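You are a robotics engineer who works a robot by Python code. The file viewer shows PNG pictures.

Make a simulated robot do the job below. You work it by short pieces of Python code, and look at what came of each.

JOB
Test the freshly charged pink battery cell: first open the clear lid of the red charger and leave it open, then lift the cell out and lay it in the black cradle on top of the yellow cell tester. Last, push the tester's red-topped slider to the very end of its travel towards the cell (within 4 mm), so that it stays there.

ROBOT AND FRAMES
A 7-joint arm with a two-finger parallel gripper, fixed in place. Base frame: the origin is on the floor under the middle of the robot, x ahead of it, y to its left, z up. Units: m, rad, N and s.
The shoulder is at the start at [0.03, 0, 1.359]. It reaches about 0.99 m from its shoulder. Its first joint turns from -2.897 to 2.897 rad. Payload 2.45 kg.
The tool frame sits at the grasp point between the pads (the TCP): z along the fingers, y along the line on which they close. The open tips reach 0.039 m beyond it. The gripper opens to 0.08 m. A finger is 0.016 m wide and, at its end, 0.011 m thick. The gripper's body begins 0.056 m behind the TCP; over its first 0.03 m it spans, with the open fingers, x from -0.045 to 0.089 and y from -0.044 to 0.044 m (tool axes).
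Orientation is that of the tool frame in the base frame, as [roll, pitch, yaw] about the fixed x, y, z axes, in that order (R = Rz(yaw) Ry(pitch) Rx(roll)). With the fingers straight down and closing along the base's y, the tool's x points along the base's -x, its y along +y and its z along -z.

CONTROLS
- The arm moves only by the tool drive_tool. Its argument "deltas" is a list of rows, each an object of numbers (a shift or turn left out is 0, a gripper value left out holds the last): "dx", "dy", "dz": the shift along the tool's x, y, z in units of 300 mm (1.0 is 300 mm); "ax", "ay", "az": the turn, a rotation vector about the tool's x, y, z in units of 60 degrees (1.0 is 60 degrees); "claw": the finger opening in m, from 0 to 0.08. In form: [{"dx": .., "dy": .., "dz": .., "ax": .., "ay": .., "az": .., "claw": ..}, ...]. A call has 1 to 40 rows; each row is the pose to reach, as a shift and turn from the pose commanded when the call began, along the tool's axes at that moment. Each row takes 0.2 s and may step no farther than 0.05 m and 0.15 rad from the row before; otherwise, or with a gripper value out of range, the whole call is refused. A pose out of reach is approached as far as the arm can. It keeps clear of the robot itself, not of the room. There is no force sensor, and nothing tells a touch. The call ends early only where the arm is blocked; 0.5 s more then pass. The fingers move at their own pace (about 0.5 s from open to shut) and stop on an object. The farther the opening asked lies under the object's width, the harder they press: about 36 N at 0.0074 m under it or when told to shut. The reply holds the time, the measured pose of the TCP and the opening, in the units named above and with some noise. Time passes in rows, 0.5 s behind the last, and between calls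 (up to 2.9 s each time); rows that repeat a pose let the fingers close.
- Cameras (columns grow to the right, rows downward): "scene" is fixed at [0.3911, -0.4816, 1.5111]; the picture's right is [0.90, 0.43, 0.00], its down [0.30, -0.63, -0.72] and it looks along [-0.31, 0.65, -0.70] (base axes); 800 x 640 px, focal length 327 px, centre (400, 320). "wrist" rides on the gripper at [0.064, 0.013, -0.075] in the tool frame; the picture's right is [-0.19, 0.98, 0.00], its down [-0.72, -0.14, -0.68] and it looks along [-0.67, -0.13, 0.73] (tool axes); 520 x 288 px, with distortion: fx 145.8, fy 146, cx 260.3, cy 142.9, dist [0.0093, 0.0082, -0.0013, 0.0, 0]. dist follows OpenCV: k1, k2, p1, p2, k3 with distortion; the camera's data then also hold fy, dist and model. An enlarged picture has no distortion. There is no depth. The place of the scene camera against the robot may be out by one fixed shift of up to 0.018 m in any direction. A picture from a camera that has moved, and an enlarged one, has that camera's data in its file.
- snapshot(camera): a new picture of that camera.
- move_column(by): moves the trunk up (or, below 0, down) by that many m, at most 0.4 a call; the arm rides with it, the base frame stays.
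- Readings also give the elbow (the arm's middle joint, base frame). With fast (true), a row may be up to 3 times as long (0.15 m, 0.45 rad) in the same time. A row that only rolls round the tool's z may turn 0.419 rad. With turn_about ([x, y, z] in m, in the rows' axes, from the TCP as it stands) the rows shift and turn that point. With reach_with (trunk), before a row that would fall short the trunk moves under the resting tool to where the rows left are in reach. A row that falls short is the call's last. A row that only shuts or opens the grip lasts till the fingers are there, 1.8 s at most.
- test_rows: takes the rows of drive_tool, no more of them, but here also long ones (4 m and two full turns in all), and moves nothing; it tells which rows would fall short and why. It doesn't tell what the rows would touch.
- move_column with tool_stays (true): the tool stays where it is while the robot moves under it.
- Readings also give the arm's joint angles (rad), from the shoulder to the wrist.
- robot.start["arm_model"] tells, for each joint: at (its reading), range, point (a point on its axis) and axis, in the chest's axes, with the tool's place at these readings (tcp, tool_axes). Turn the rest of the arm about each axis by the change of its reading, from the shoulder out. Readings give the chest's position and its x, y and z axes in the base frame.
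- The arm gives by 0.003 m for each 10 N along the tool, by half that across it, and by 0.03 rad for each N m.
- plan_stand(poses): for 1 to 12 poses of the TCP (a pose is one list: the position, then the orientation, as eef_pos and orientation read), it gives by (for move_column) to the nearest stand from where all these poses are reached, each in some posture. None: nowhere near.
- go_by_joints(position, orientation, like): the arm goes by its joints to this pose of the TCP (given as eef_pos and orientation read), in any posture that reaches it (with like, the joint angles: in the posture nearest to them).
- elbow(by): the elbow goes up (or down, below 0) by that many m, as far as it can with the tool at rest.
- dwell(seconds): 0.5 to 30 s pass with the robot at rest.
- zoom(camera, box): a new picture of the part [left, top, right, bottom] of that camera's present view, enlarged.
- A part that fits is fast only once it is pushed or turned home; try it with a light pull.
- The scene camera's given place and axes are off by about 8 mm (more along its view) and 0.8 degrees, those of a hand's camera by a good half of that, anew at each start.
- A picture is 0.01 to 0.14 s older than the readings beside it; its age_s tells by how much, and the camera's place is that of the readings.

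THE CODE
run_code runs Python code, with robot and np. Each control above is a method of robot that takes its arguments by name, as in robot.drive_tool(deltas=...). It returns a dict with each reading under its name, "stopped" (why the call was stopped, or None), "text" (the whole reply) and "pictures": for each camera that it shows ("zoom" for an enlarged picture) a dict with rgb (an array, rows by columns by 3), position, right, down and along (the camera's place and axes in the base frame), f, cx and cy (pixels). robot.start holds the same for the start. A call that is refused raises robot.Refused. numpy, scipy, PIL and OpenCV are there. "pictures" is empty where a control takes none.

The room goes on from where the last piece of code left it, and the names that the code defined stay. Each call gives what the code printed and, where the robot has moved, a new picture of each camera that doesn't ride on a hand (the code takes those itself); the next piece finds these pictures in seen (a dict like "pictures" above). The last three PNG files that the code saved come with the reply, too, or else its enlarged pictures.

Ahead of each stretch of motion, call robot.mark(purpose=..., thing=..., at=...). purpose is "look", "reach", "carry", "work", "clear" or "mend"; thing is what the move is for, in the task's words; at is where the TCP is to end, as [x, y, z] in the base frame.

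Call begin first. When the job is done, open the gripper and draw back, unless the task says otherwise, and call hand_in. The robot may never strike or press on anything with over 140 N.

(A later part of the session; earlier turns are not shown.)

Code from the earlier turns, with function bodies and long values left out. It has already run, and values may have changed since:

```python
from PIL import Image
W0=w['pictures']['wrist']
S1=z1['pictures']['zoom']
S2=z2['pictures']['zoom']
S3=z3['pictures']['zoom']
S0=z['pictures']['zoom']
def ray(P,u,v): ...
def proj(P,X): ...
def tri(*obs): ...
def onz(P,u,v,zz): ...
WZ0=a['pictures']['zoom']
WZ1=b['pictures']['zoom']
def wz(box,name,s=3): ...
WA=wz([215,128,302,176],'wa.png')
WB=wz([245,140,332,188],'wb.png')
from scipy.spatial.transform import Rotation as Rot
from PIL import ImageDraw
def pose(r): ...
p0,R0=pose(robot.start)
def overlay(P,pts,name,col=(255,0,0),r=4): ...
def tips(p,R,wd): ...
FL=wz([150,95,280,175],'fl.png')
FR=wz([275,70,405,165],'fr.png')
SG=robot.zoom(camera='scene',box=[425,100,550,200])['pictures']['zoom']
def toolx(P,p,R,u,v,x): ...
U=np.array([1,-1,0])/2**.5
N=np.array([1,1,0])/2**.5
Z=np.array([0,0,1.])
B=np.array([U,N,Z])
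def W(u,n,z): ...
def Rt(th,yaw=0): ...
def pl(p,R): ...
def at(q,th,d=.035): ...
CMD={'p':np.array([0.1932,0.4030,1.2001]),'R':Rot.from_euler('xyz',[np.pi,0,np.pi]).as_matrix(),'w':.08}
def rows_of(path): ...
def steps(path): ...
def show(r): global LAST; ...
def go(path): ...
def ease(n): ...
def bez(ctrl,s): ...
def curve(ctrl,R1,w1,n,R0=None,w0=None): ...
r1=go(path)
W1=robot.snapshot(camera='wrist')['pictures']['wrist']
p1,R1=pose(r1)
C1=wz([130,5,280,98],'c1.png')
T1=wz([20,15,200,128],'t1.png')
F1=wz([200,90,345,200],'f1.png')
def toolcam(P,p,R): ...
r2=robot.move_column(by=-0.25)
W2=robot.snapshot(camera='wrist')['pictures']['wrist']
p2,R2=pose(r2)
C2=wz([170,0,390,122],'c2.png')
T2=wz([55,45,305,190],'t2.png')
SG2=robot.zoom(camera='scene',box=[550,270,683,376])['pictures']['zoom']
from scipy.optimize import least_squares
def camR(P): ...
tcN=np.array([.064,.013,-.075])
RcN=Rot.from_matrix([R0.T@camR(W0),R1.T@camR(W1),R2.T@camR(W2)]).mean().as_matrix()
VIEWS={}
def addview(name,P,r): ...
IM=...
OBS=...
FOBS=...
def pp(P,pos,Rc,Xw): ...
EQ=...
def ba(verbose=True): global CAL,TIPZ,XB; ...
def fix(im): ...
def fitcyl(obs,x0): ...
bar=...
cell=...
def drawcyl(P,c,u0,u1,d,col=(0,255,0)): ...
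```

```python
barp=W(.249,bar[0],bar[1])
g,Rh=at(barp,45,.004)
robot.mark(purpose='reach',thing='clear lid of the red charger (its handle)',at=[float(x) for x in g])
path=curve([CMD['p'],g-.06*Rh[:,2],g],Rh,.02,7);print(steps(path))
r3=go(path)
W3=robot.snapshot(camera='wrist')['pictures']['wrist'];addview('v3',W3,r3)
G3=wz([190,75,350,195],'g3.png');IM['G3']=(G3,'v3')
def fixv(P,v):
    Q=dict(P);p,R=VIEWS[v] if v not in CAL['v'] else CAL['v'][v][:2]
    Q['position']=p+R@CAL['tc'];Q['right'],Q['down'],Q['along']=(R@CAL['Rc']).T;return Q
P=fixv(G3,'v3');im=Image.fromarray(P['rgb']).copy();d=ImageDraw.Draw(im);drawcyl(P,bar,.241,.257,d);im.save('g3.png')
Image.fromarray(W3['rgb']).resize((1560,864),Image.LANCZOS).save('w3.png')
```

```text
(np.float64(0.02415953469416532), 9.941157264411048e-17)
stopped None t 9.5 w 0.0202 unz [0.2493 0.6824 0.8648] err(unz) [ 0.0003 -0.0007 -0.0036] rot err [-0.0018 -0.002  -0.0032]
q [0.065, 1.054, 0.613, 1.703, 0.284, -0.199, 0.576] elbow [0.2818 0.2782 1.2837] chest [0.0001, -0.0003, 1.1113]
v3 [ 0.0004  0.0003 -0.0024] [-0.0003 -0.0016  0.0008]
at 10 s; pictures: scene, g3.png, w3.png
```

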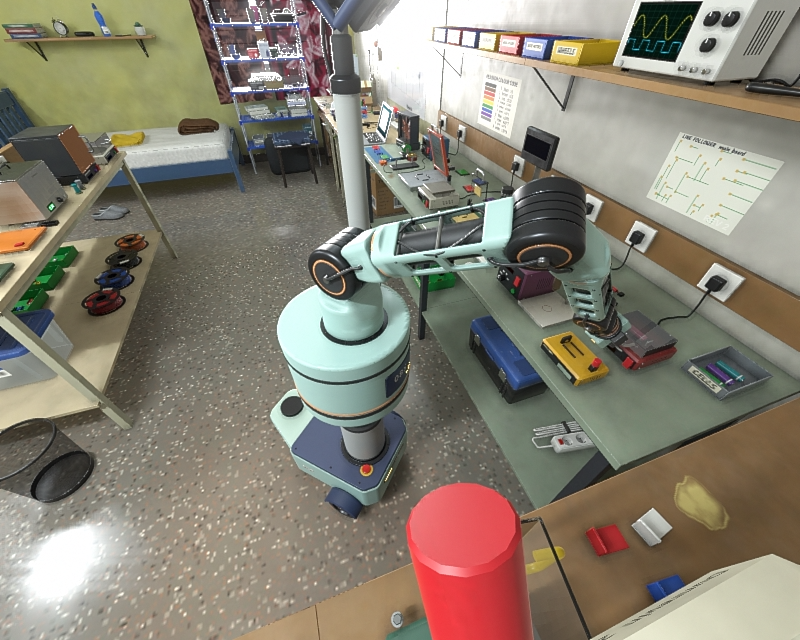

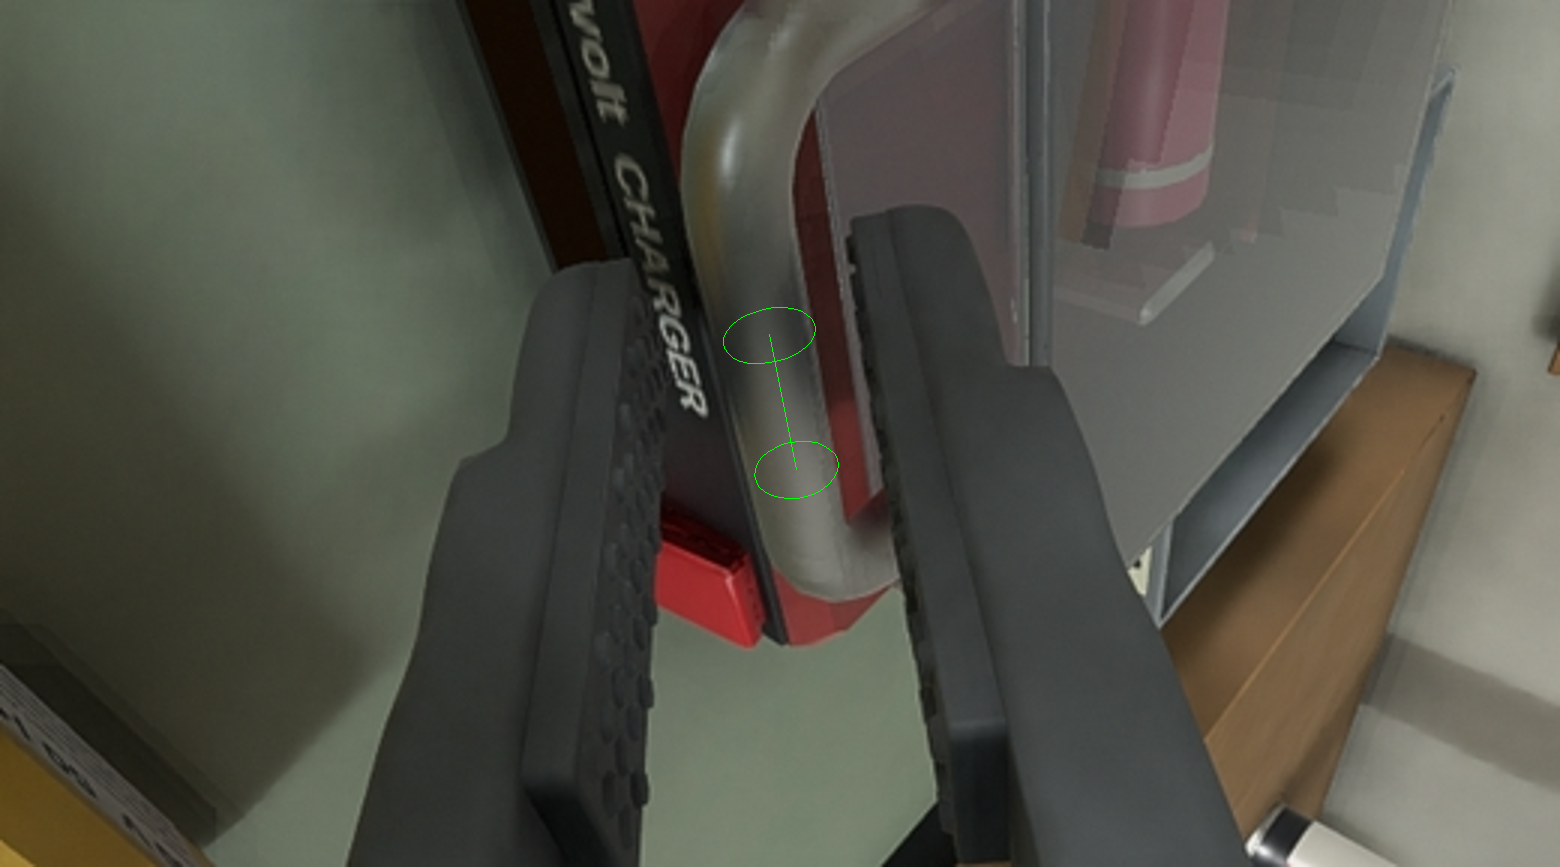

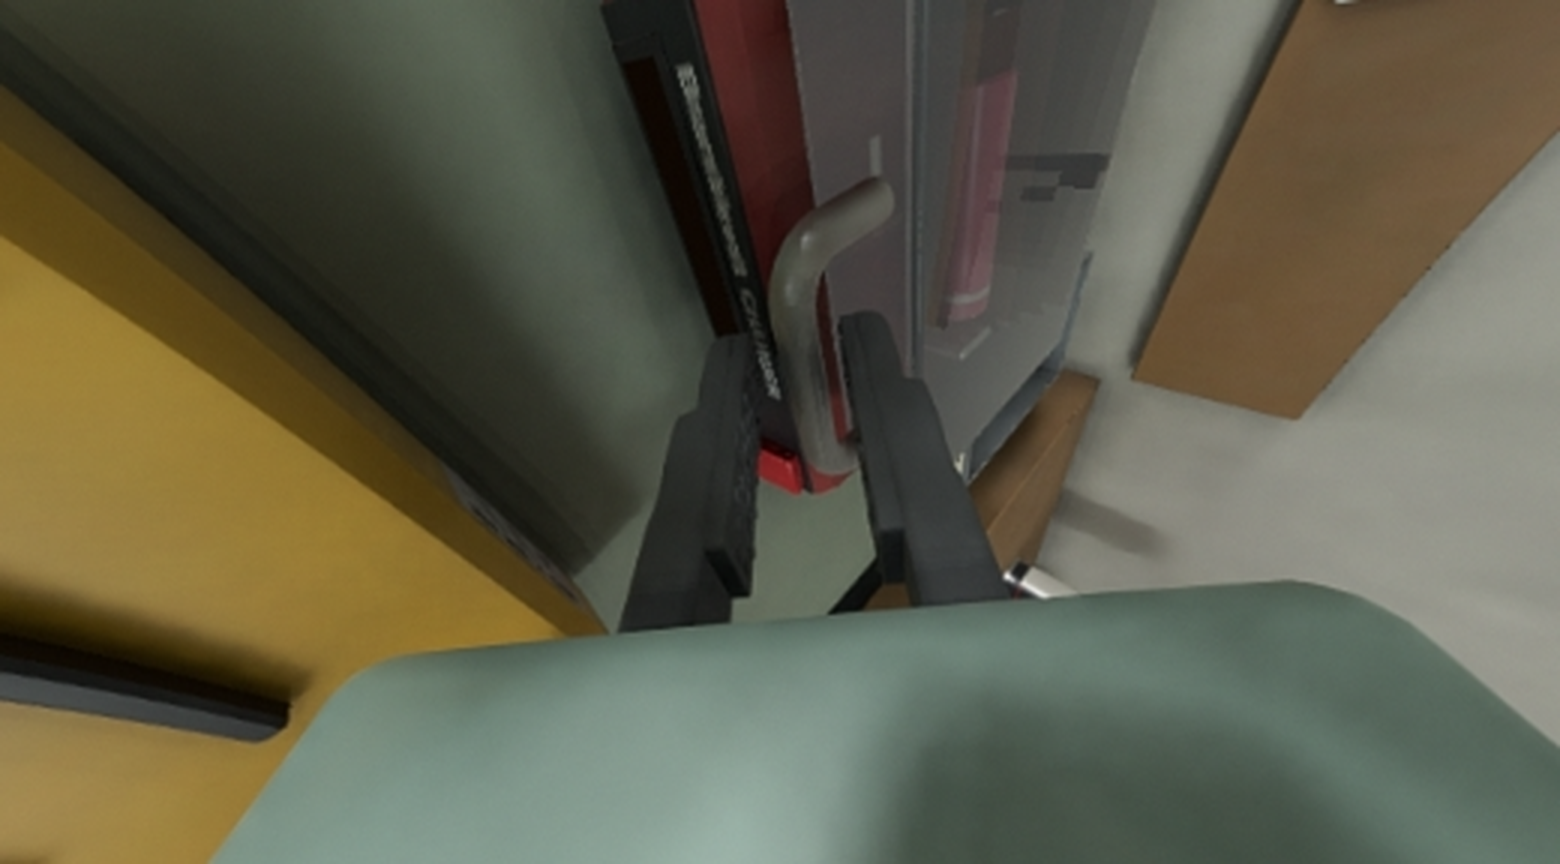

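```python
FOBS+=[(G3,.0202,-1,1,1,(635,258)),(G3,.0202,-1,1,0,(578,800)),(G3,.0202,1,1,1,(852,219)),(G3,.0202,1,1,0,(950,728))]
ba(False)
# circle through tip depths
ys=np.array([k/2 for k in TIPZ]);zs=np.array(list(TIPZ.values()))
cf=np.polyfit(ys,zs,2);tipz=lambda wd:np.polyval(cf,wd/2)
print([ (wd,round(tipz(wd),4)) for wd in (0,.008,.012,.018,.03,.04)])
p3,R3=CAL['v']['v3'][:2];print('bar in tool',R3.T@(barp-p3), B@(p3-CMD['p']))
```

```text
big lidBRtop C2 [-4.8886  1.3408]
 big slidertop WA [-1.4024  5.0545]
 big finger 0.08 -1 1 0 [-0.0914 -7.6245]
 big finger 0.03 -1 -1 0 [ 8.1627 -0.8247]
 big finger 0.0202 -1 1 0 [ -4.4623 -25.9721]
cost 22.801265179043284 wrist [-0.0037 -0.0049  0.0016  0.003  -0.0081  0.0029] scene [ 0.0024 -0.0066  0.0064  0.0034  0.0001 -0.0013] finger [0.0078 0.0011 0.0591] {0.0202: np.float64(0.020477381958517674), 0.03: np.float64(0.023660717495301114), 0.08: np.float64(0.039105051989060106)}
v0 [-0.0001 -0.0001 -0.0001 -0.0004  0.0019  0.0001]
v1 [ 0.0003 -0.0004 -0.     -0.0013 -0.0014 -0.0008]
v2 [-0.0002  0.0005  0.0002  0.0007  0.0004  0.0001]
v3 [-0. -0.  0. -0.  0.  0.]
[(0, np.float64(0.0138)), (0.008, np.float64(0.0164)), (0.012, np.float64(0.0178)), (0.018, np.float64(0.0198)), (0.03, np.float64(0.0237)), (0.04, np.float64(0.0269))]
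bar in tool [0.0001 0.0023 0.0029] [ 0.0001 -0.0009 -0.0024]
at 10 s; pictures: none, as the robot has not moved
```

```python
CMD['p']=CMD['p']+W(0,-.0005,-.002)
HN,HZ=.825,.871
def barat(phi):
    a=np.radians(phi);dn,dz=bar[0]-HN,bar[1]-HZ
    return W(.249,HN+dn*np.cos(a)+dz*np.sin(a),HZ-dn*np.sin(a)+dz*np.cos(a))
def arc(f0,f1,n,wd): return [(*at(barat(f0+(f1-f0)*s),45,.004),wd) for s in ease(n)]
print(B@barat(0),B@barat(88),B@barat(105))
tr=robot.test_rows(deltas=rows_of(arc(0,110,20,.006)));print(tr['text'])
if 'every row' in tr['text']:
    robot.mark(purpose='work',thing='clear lid of the red charger: open it',at=[float(x) for x in at(barat(88),45,.004)[0]])
    go([(*at(barat(0),45,.004),.006)]*2)
    path=arc(0,88,14,.006);print(steps(path))
    r4=go(path)
    W4=robot.snapshot(camera='wrist')['pictures']['wrist'];addview('v4',W4,r4)
    G4=wz([190,75,350,195],'g4.png');IM['G4']=(G4,'v4')
    P=fixv(G4,'v4');im=Image.fromarray(P['rgb']).copy();d=ImageDraw.Draw(im);q=B@barat(88);drawcyl(P,(q[1],q[2],.004),.241,.257,d);im.save('g4.png')
    Image.fromarray(W4['rgb']).resize((1560,864),Image.LANCZOS).save('w4.png')
    S4=robot.zoom(camera='scene',box=[580,240,740,385])['pictures']['zoom'];Image.fromarray(S4['rgb']).save('s4.png')
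```

```text
[0.249  0.6859 0.8655] [0.249  0.8147 1.0098] [0.249  0.8557 1.0068]
every row is in reach
stopped None t 10.4 w 0.0092 unz [0.2488 0.6828 0.8674] err(unz) [-0.0002 -0.0003 -0.001 ] rot err [-0.0018 -0.002   0.0018]
q [0.061, 1.052, 0.611, 1.7, 0.284, -0.192, 0.574] elbow [0.2808 0.2828 1.2834] chest [0.0004, -0.0002, 1.1113]
(np.float64(0.023757614826239285), 0.0)
stopped None t 14.4 w 0.0088 unz [0.2477 0.8128 1.0123] err(unz) [-0.0013  0.001  -0.0003] rot err [-0.0008 -0.      0.0008]
q [-0.351, 0.929, 0.178, 1.213, 0.447, 0.291, 0.808] elbow [0.1642 0.3425 1.3201] chest [0.0028, 0.0002, 1.1107]
v4 [ 0.0015  0.0006 -0.0018] [-0.0006  0.001   0.0032]
at 14 s; pictures: scene, g4.png, w4.png, s4.png
```

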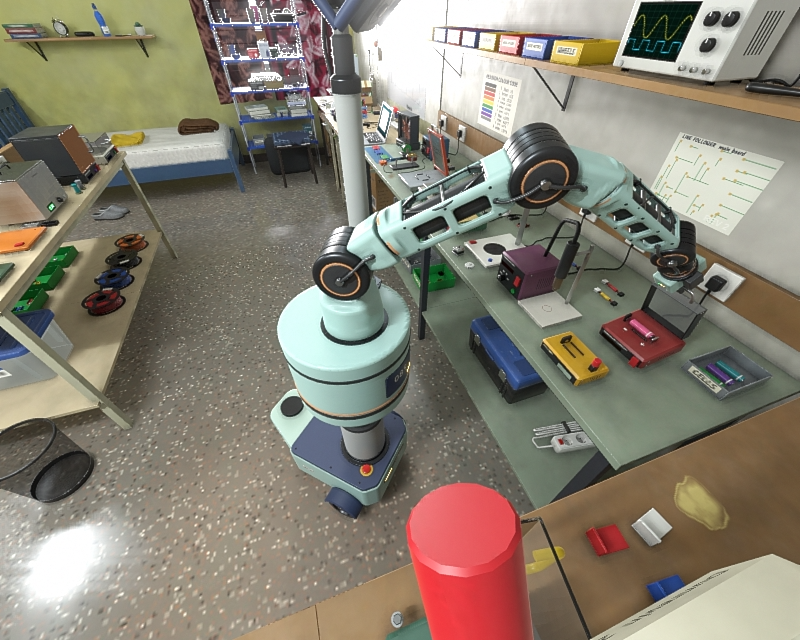

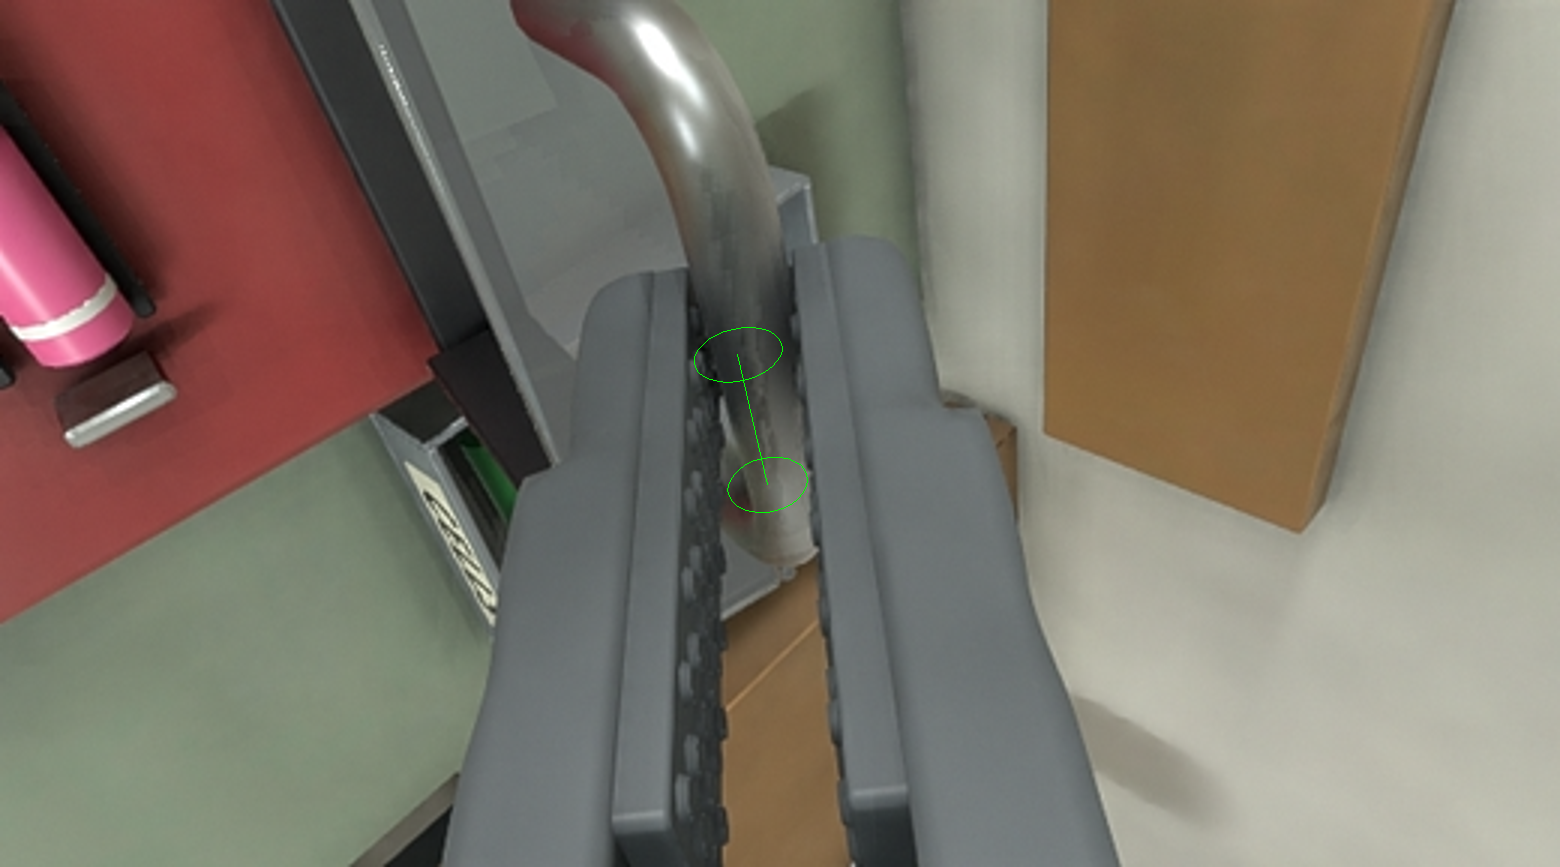

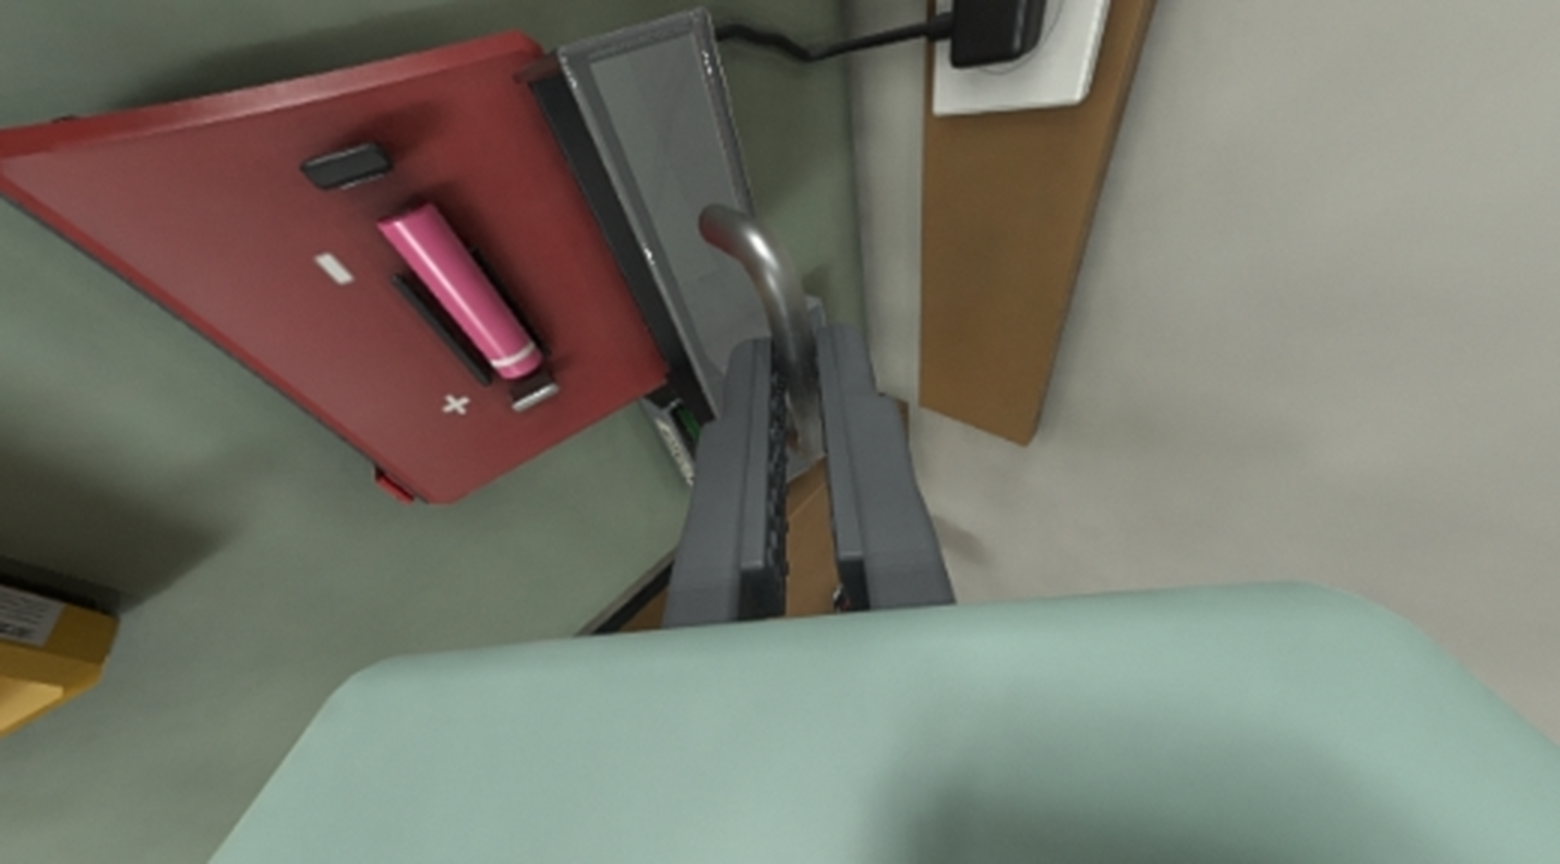

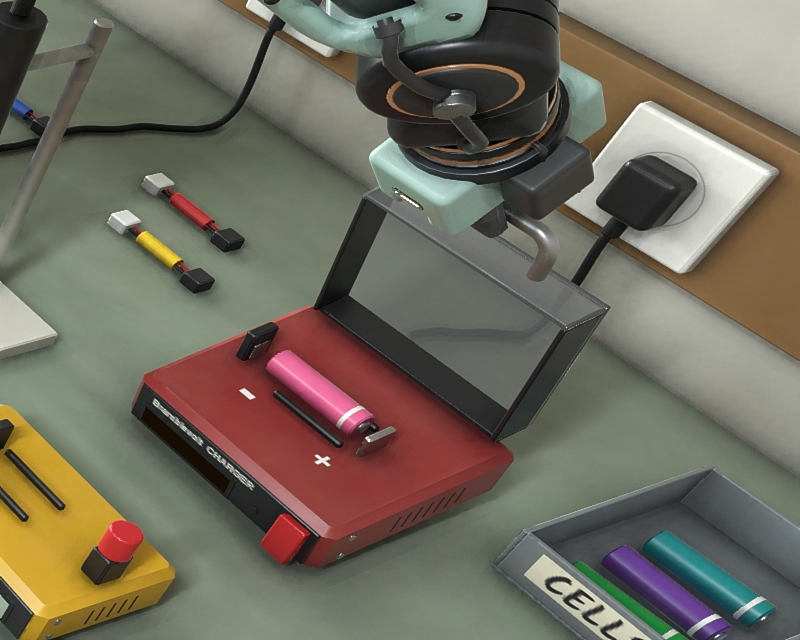

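```python
C4=wz([20,0,300,170],'c4.png');IM['C4']=(C4,'v4')
S4b=robot.zoom(camera='scene',box=[590,272,715,372])['pictures']['zoom'];IM['S4b']=(S4b,'s')
Image.fromarray(S4b['rgb']).resize((1600,1280),Image.BICUBIC).save('s4b.png')
S2x=Image.fromarray(S2['rgb']).resize((1600,1280),Image.BICUBIC)
for im in('C4','S4b'):
    P=fixv(C4,'v4') if im=='C4' else fix('S4b')
    print(im,{k:proj(P,CAL['X'][k]) for k in('plus','minus','led')})
```

```text
C4 {'plus': array([633.411 , 714.0283]), 'minus': array([421.6039, 483.6926]), 'led': array([447.8681, 769.3932])}
S4b {'plus': array([298.3931, 479.1368]), 'minus': array([192.8656, 381.2147]), 'led': array([197.4385, 540.957 ])}
at 14 s; pictures: c4.png, s4b.png
```

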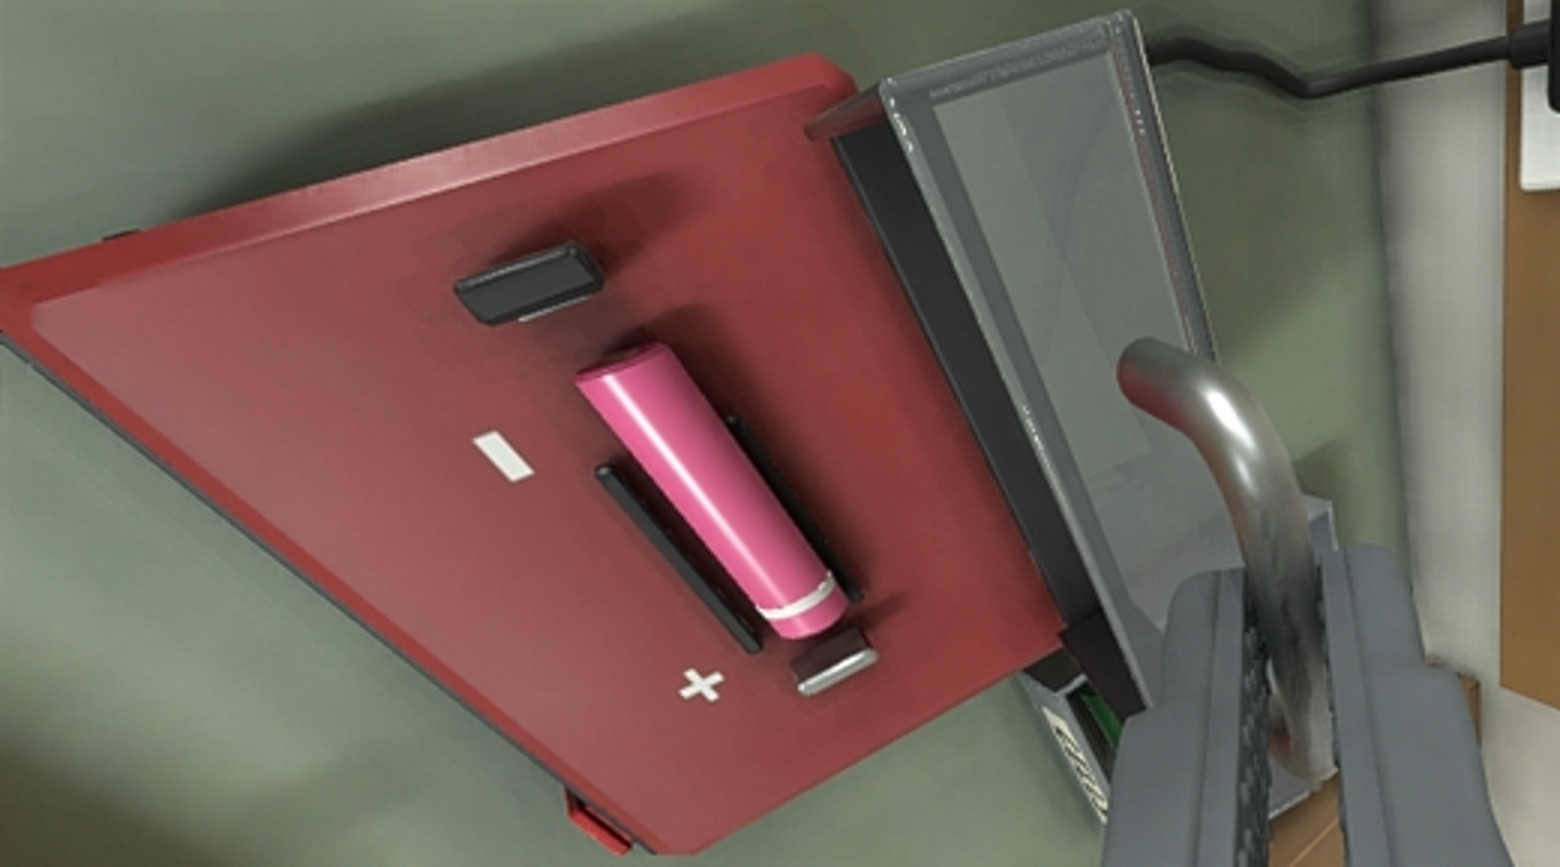

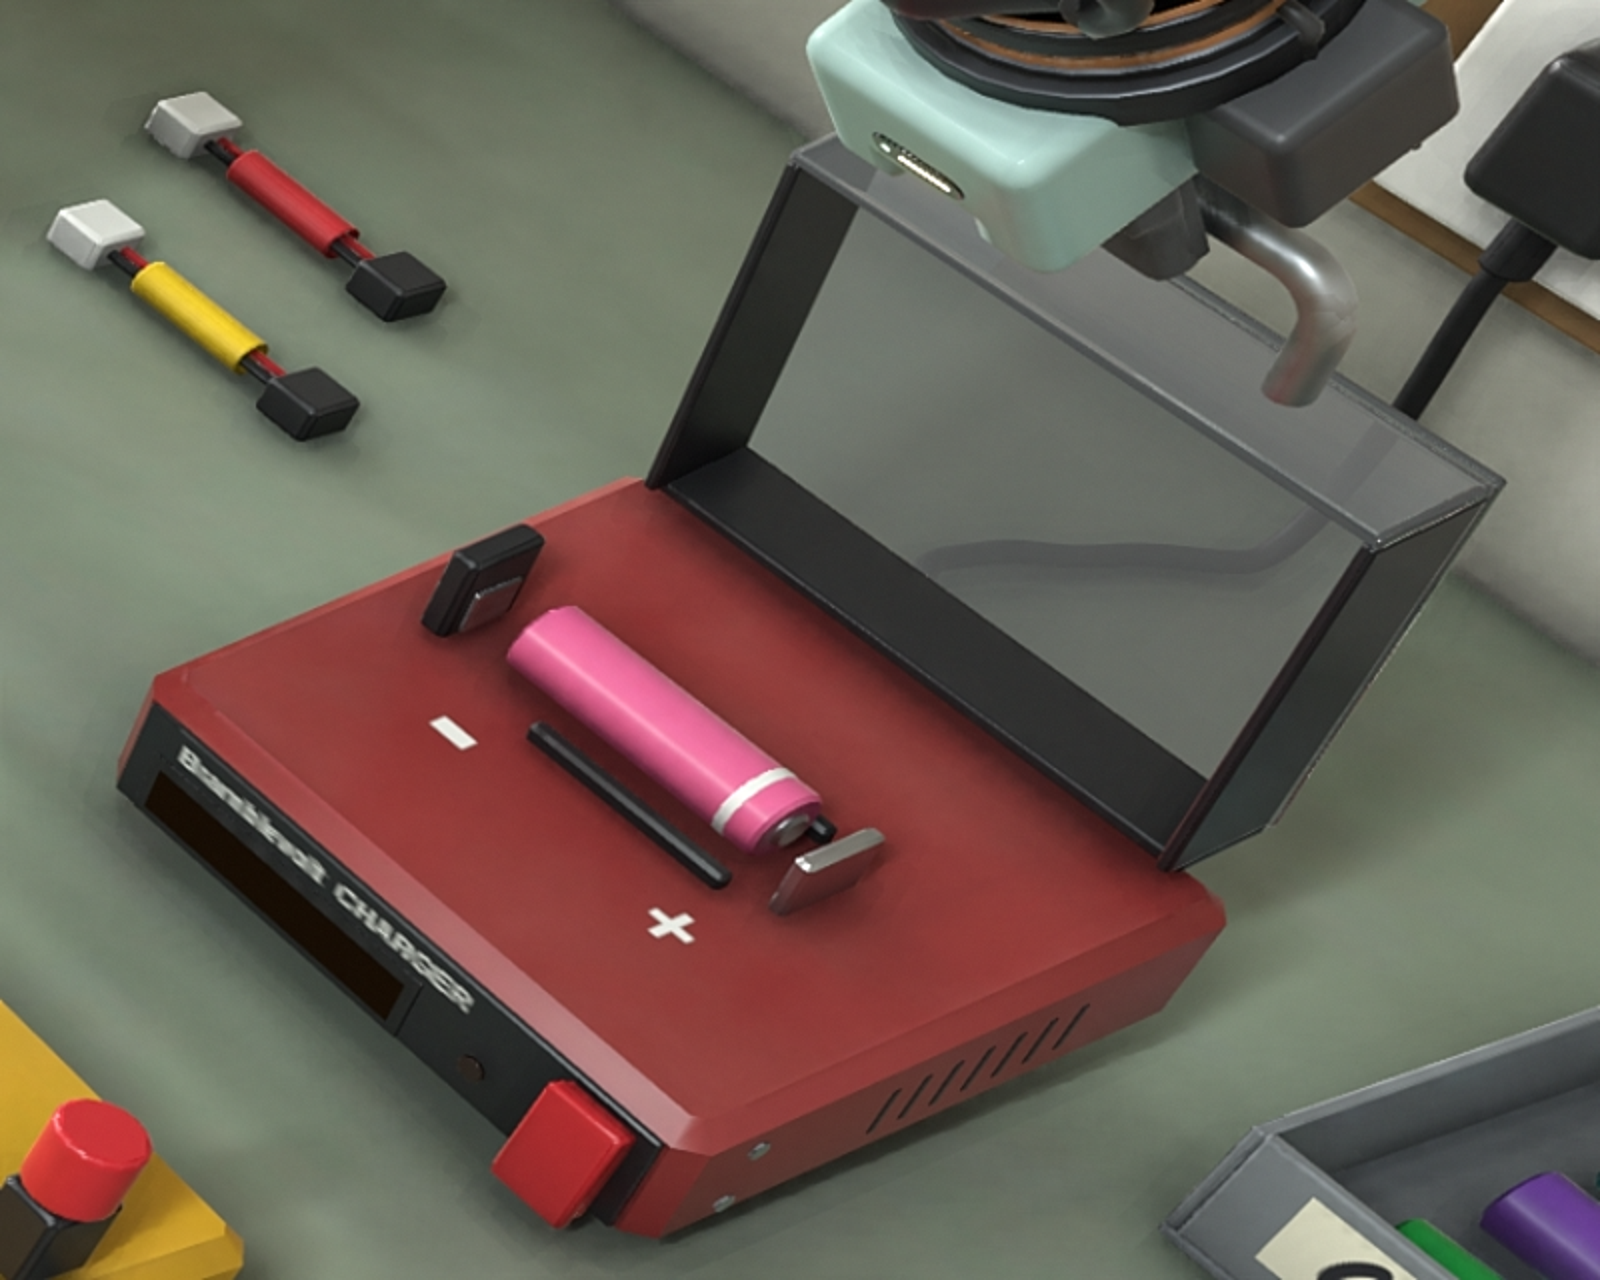

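```python
PC=fixv(C4,'v4');PS=fix('S4b')
def h(u,v):return ((u+.5)/2-.5,(v+.5)/2-.5)
pairs={'plus':((701,685),(671,925)),'minus':((503,456),(453,732)),'hingeL':((808,131),(650,487)),'hingeR':((1062,632),(1165,868)),
'lidFLbot':((882,84),(793,160)),'crailF0':((604,473),(537,732)),'crailF1':((752,647),(722,879)),'crailB1':((852,593),(828,828))}
N4={}
for k,(a,b) in pairs.items():
    x,r=tri((PC,*a),(PS,*h(*b)));N4[k]=B@x;print(k,B@x,r,XB.get(k))
# corners seen only by the scene camera: on the plane u=const
def onu(P,u,v,uu):
    o,d=ray(P,u,v);return B@(o+d*(uu-o@U)/(d@U))
for nm,q2,q4 in(('bodyFRbottom',(396,564),(660,1237)),('bodyBRbottom',(690,464),(1160,1010)),('bodyBRtop',(738,408),(1226,922)),('bodyFRtop',(440,507),(715,1151))):
    a=B@onz(fix('S2'),*q2,.80);print(nm,onu(fix('S2'),*q2,.324),onu(PS,*h(*q4),.324+N4['plus'][0]-XB['plus'][0]))
uu=N4['hingeR'][0]
print('lidFRbot',onu(PS,*h(1375,545),uu),'lidFRtop',onu(PS,*h(1504,482),uu),'lidBRtop',onu(PS,*h(1272,826),uu))
print('tool',B@VIEWS['v4'][0])
```

```text
plus [0.2791 0.7547 0.8494] [0.0005, 0.0005] [0.279  0.7387 0.8442]
minus [0.2189 0.7564 0.8498] [0.0006, 0.0006] [0.2186 0.7418 0.8442]
hingeL [0.1843 0.837  0.8698] [0.0009, 0.0009] None
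hingeR [0.3115 0.8407 0.8696] [0.0006, 0.0006] None
lidFLbot [0.1834 0.8111 0.9702] [0.0004, 0.0004] [0.1842 0.7169 0.8453]
crailF0 [0.2276 0.7687 0.854 ] [0.0006, 0.0006] None
crailF1 [0.2751 0.7695 0.8545] [0.0007, 0.0007] None
crailB1 [0.2737 0.7966 0.8595] [0.0012, 0.0012] None
bodyFRbottom [0.324  0.7066 0.8087] [0.3242 0.7328 0.806 ]
bodyBRbottom [0.324  0.8395 0.8079] [0.3242 0.8544 0.8328]
bodyBRtop [0.324  0.8378 0.8385] [0.3242 0.8485 0.8633]
bodyFRtop [0.324  0.7051 0.8399] [0.3242 0.7265 0.8375]
lidFRbot [0.3115 0.8145 0.9705] lidFRtop [0.3115 0.8413 0.9787] lidBRtop [0.3115 0.8701 0.8722]
tool [0.247  0.8125 1.0132]
at 14 s; pictures: none, as the robot has not moved
```

```python
def handle_pts(c,phi,uc=.249):
    a=np.radians(phi);av=-np.cos(a)*N+np.sin(a)*Z
    out=[];hw=.030;rc=.012
    out.append(c-hw*U-.030*av)
    for t in np.linspace(0,np.pi/2,6):out.append(c-(hw-rc)*U-rc*av+rc*(-np.cos(t)*U+np.sin(t)*av))
    for t in np.linspace(np.pi/2,0,6):out.append(c+(hw-rc)*U-rc*av+rc*(np.cos(t)*U+np.sin(t)*av))
    out.append(c+hw*U-.030*av);return out
def drawh(P,pts,d,col):
    d.line([tuple(proj(P,q)) for q in pts],fill=col,width=2)
p4,R4=VIEWS['v4']
im=Image.fromarray(PC['rgb']).copy();d=ImageDraw.Draw(im)
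im2=Image.fromarray(PS['rgb']).copy();d2=ImageDraw.Draw(im2)
for zz,col in((.004,(255,0,0)),(.009,(0,255,0)),(.014,(0,0,255))):
    c=p4+R4@np.array([0,0,zz]);c=c+(.248-c@U)*U
    drawh(PC,handle_pts(c,73),d,col);drawh(PS,handle_pts(c,73),d2,col)
im.crop((950,250,1450,867)).resize((1000,1234)).save('o1.png');im2.crop((500,40,780,280)).resize((1120,960),Image.BICUBIC).save('o2.png')
P=fixv(W3|{'dist':W3['dist']},'v3');im=Image.fromarray(W3['rgb']).resize((1560,864),Image.LANCZOS);d=ImageDraw.Draw(im)
d.line([tuple(proj(P,q)*3+1) for q in handle_pts(barp,0)],fill=(0,255,0));im.crop((600,100,1100,600)).resize((1000,1000)).save('o3.png')
```

```text
at 14 s; pictures: o1.png, o2.png, o3.png
```

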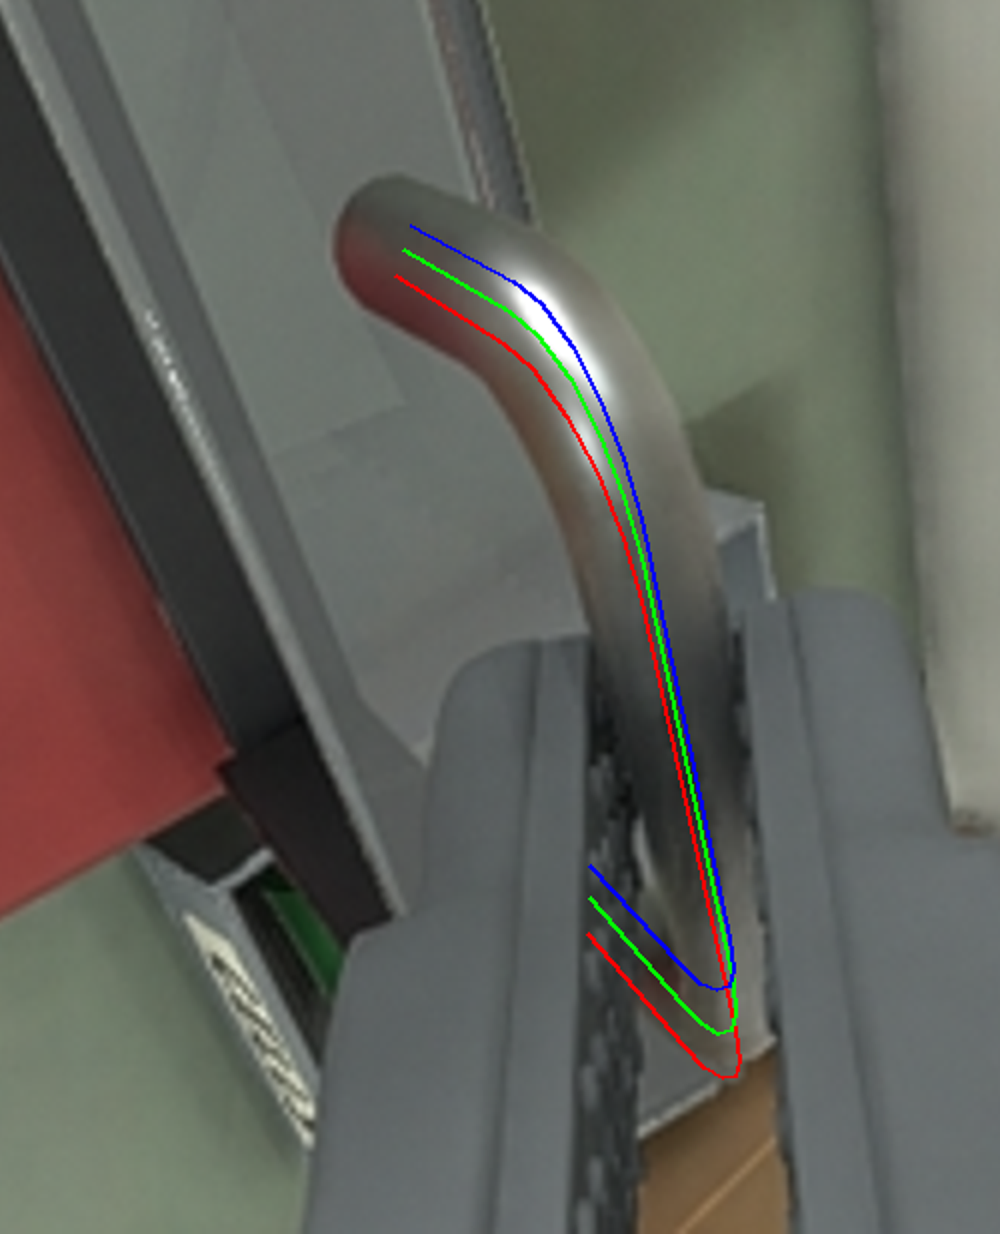

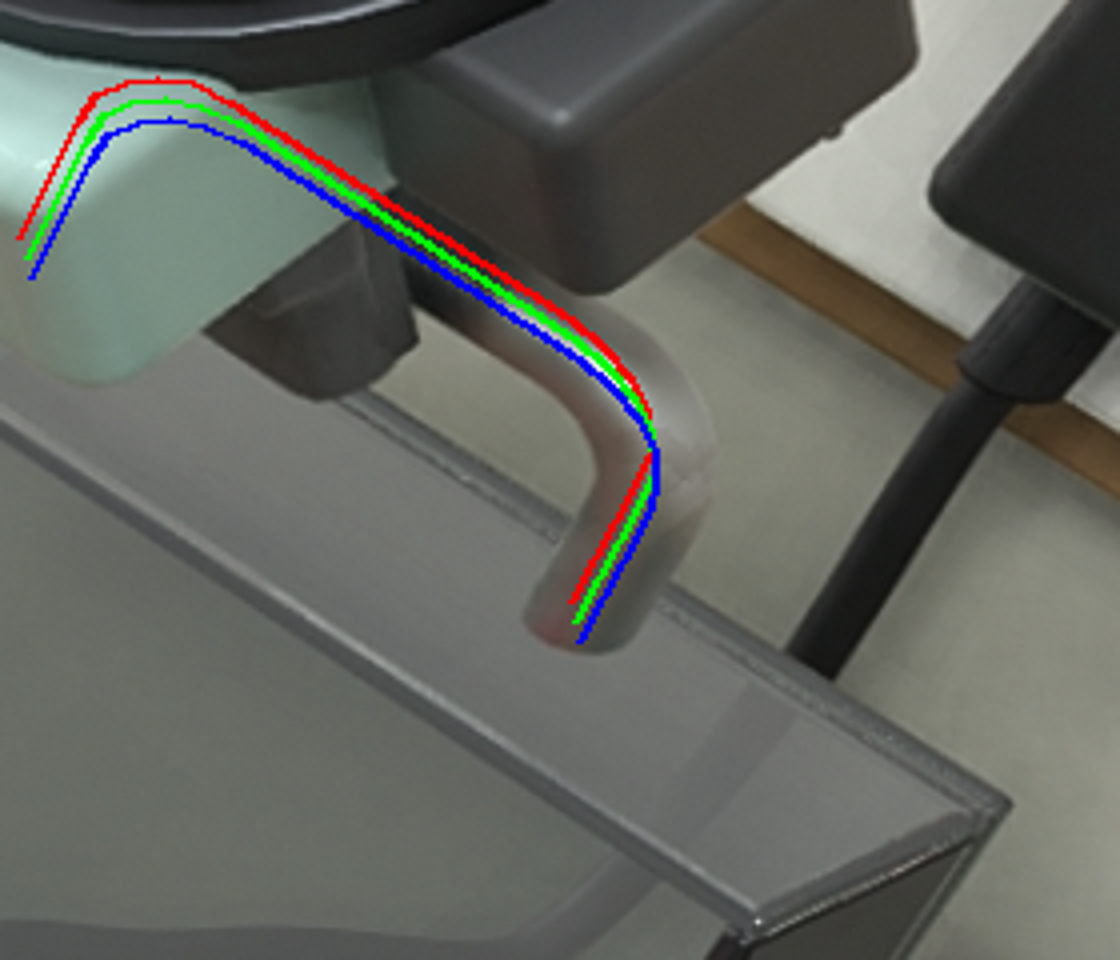

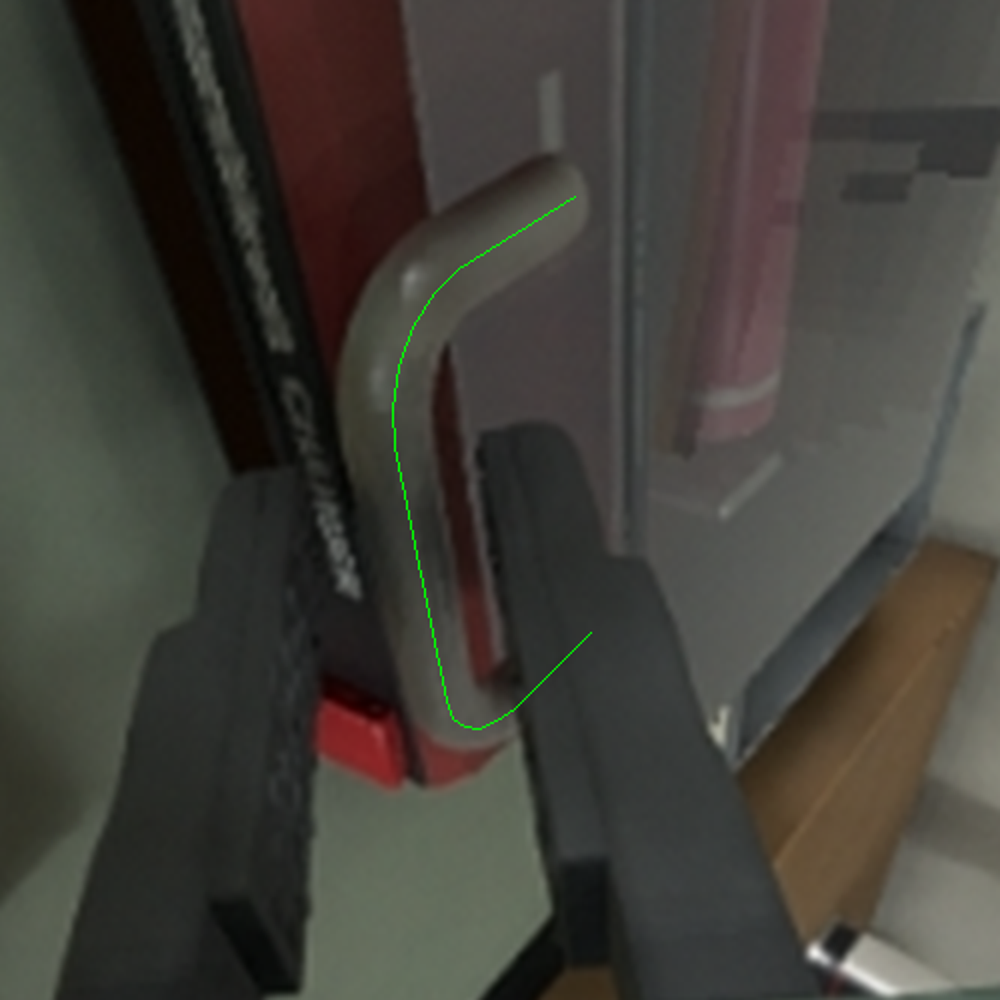

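```python
tgt=CMD['p']+W(0,-.014,-.024)
robot.mark(purpose='mend',thing='red charger: set it flat on the bench again',at=[float(x) for x in tgt])
path=curve([CMD['p'],CMD['p']+W(0,-.011,-.010),tgt],Rh,.006,6)
r5=go(path)
W5=robot.snapshot(camera='wrist')['pictures']['wrist'];addview('v5',W5,r5)
C5=wz([20,0,300,170],'c5.png');IM['C5']=(C5,'v5')
def sz(box,name,s=2):
    a=robot.zoom(camera='scene',box=box)['pictures']['zoom']
    im=Image.fromarray(a['rgb']);im=im.resize((im.width*s,im.height*s),Image.BICUBIC);im.save(name)
    P=dict(a);P['f']=a['f']*s;P['cx']=(a['cx']+.5)*s-.5;P['cy']=(a['cy']+.5)*s-.5;P['rgb']=np.array(im);return P
S5=sz([590,272,715,372],'s5.png');IM['S5']=(S5,'s')
```

```text
stopped None t 16.0 w 0.0088 unz [0.2489 0.8006 0.994 ] err(unz) [-0.0001  0.0027  0.0054] rot err [ 0.0082 -0.001  -0.0012]
q [-0.304, 0.932, 0.241, 1.285, 0.454, 0.216, 0.754] elbow [0.172  0.3328 1.3247] chest [0.0025, 0.0003, 1.1107]
v5 [0.001  0.0029 0.0006] [0.001  0.0002 0.0013]
at 16 s; pictures: scene, c5.png, s5.png
```

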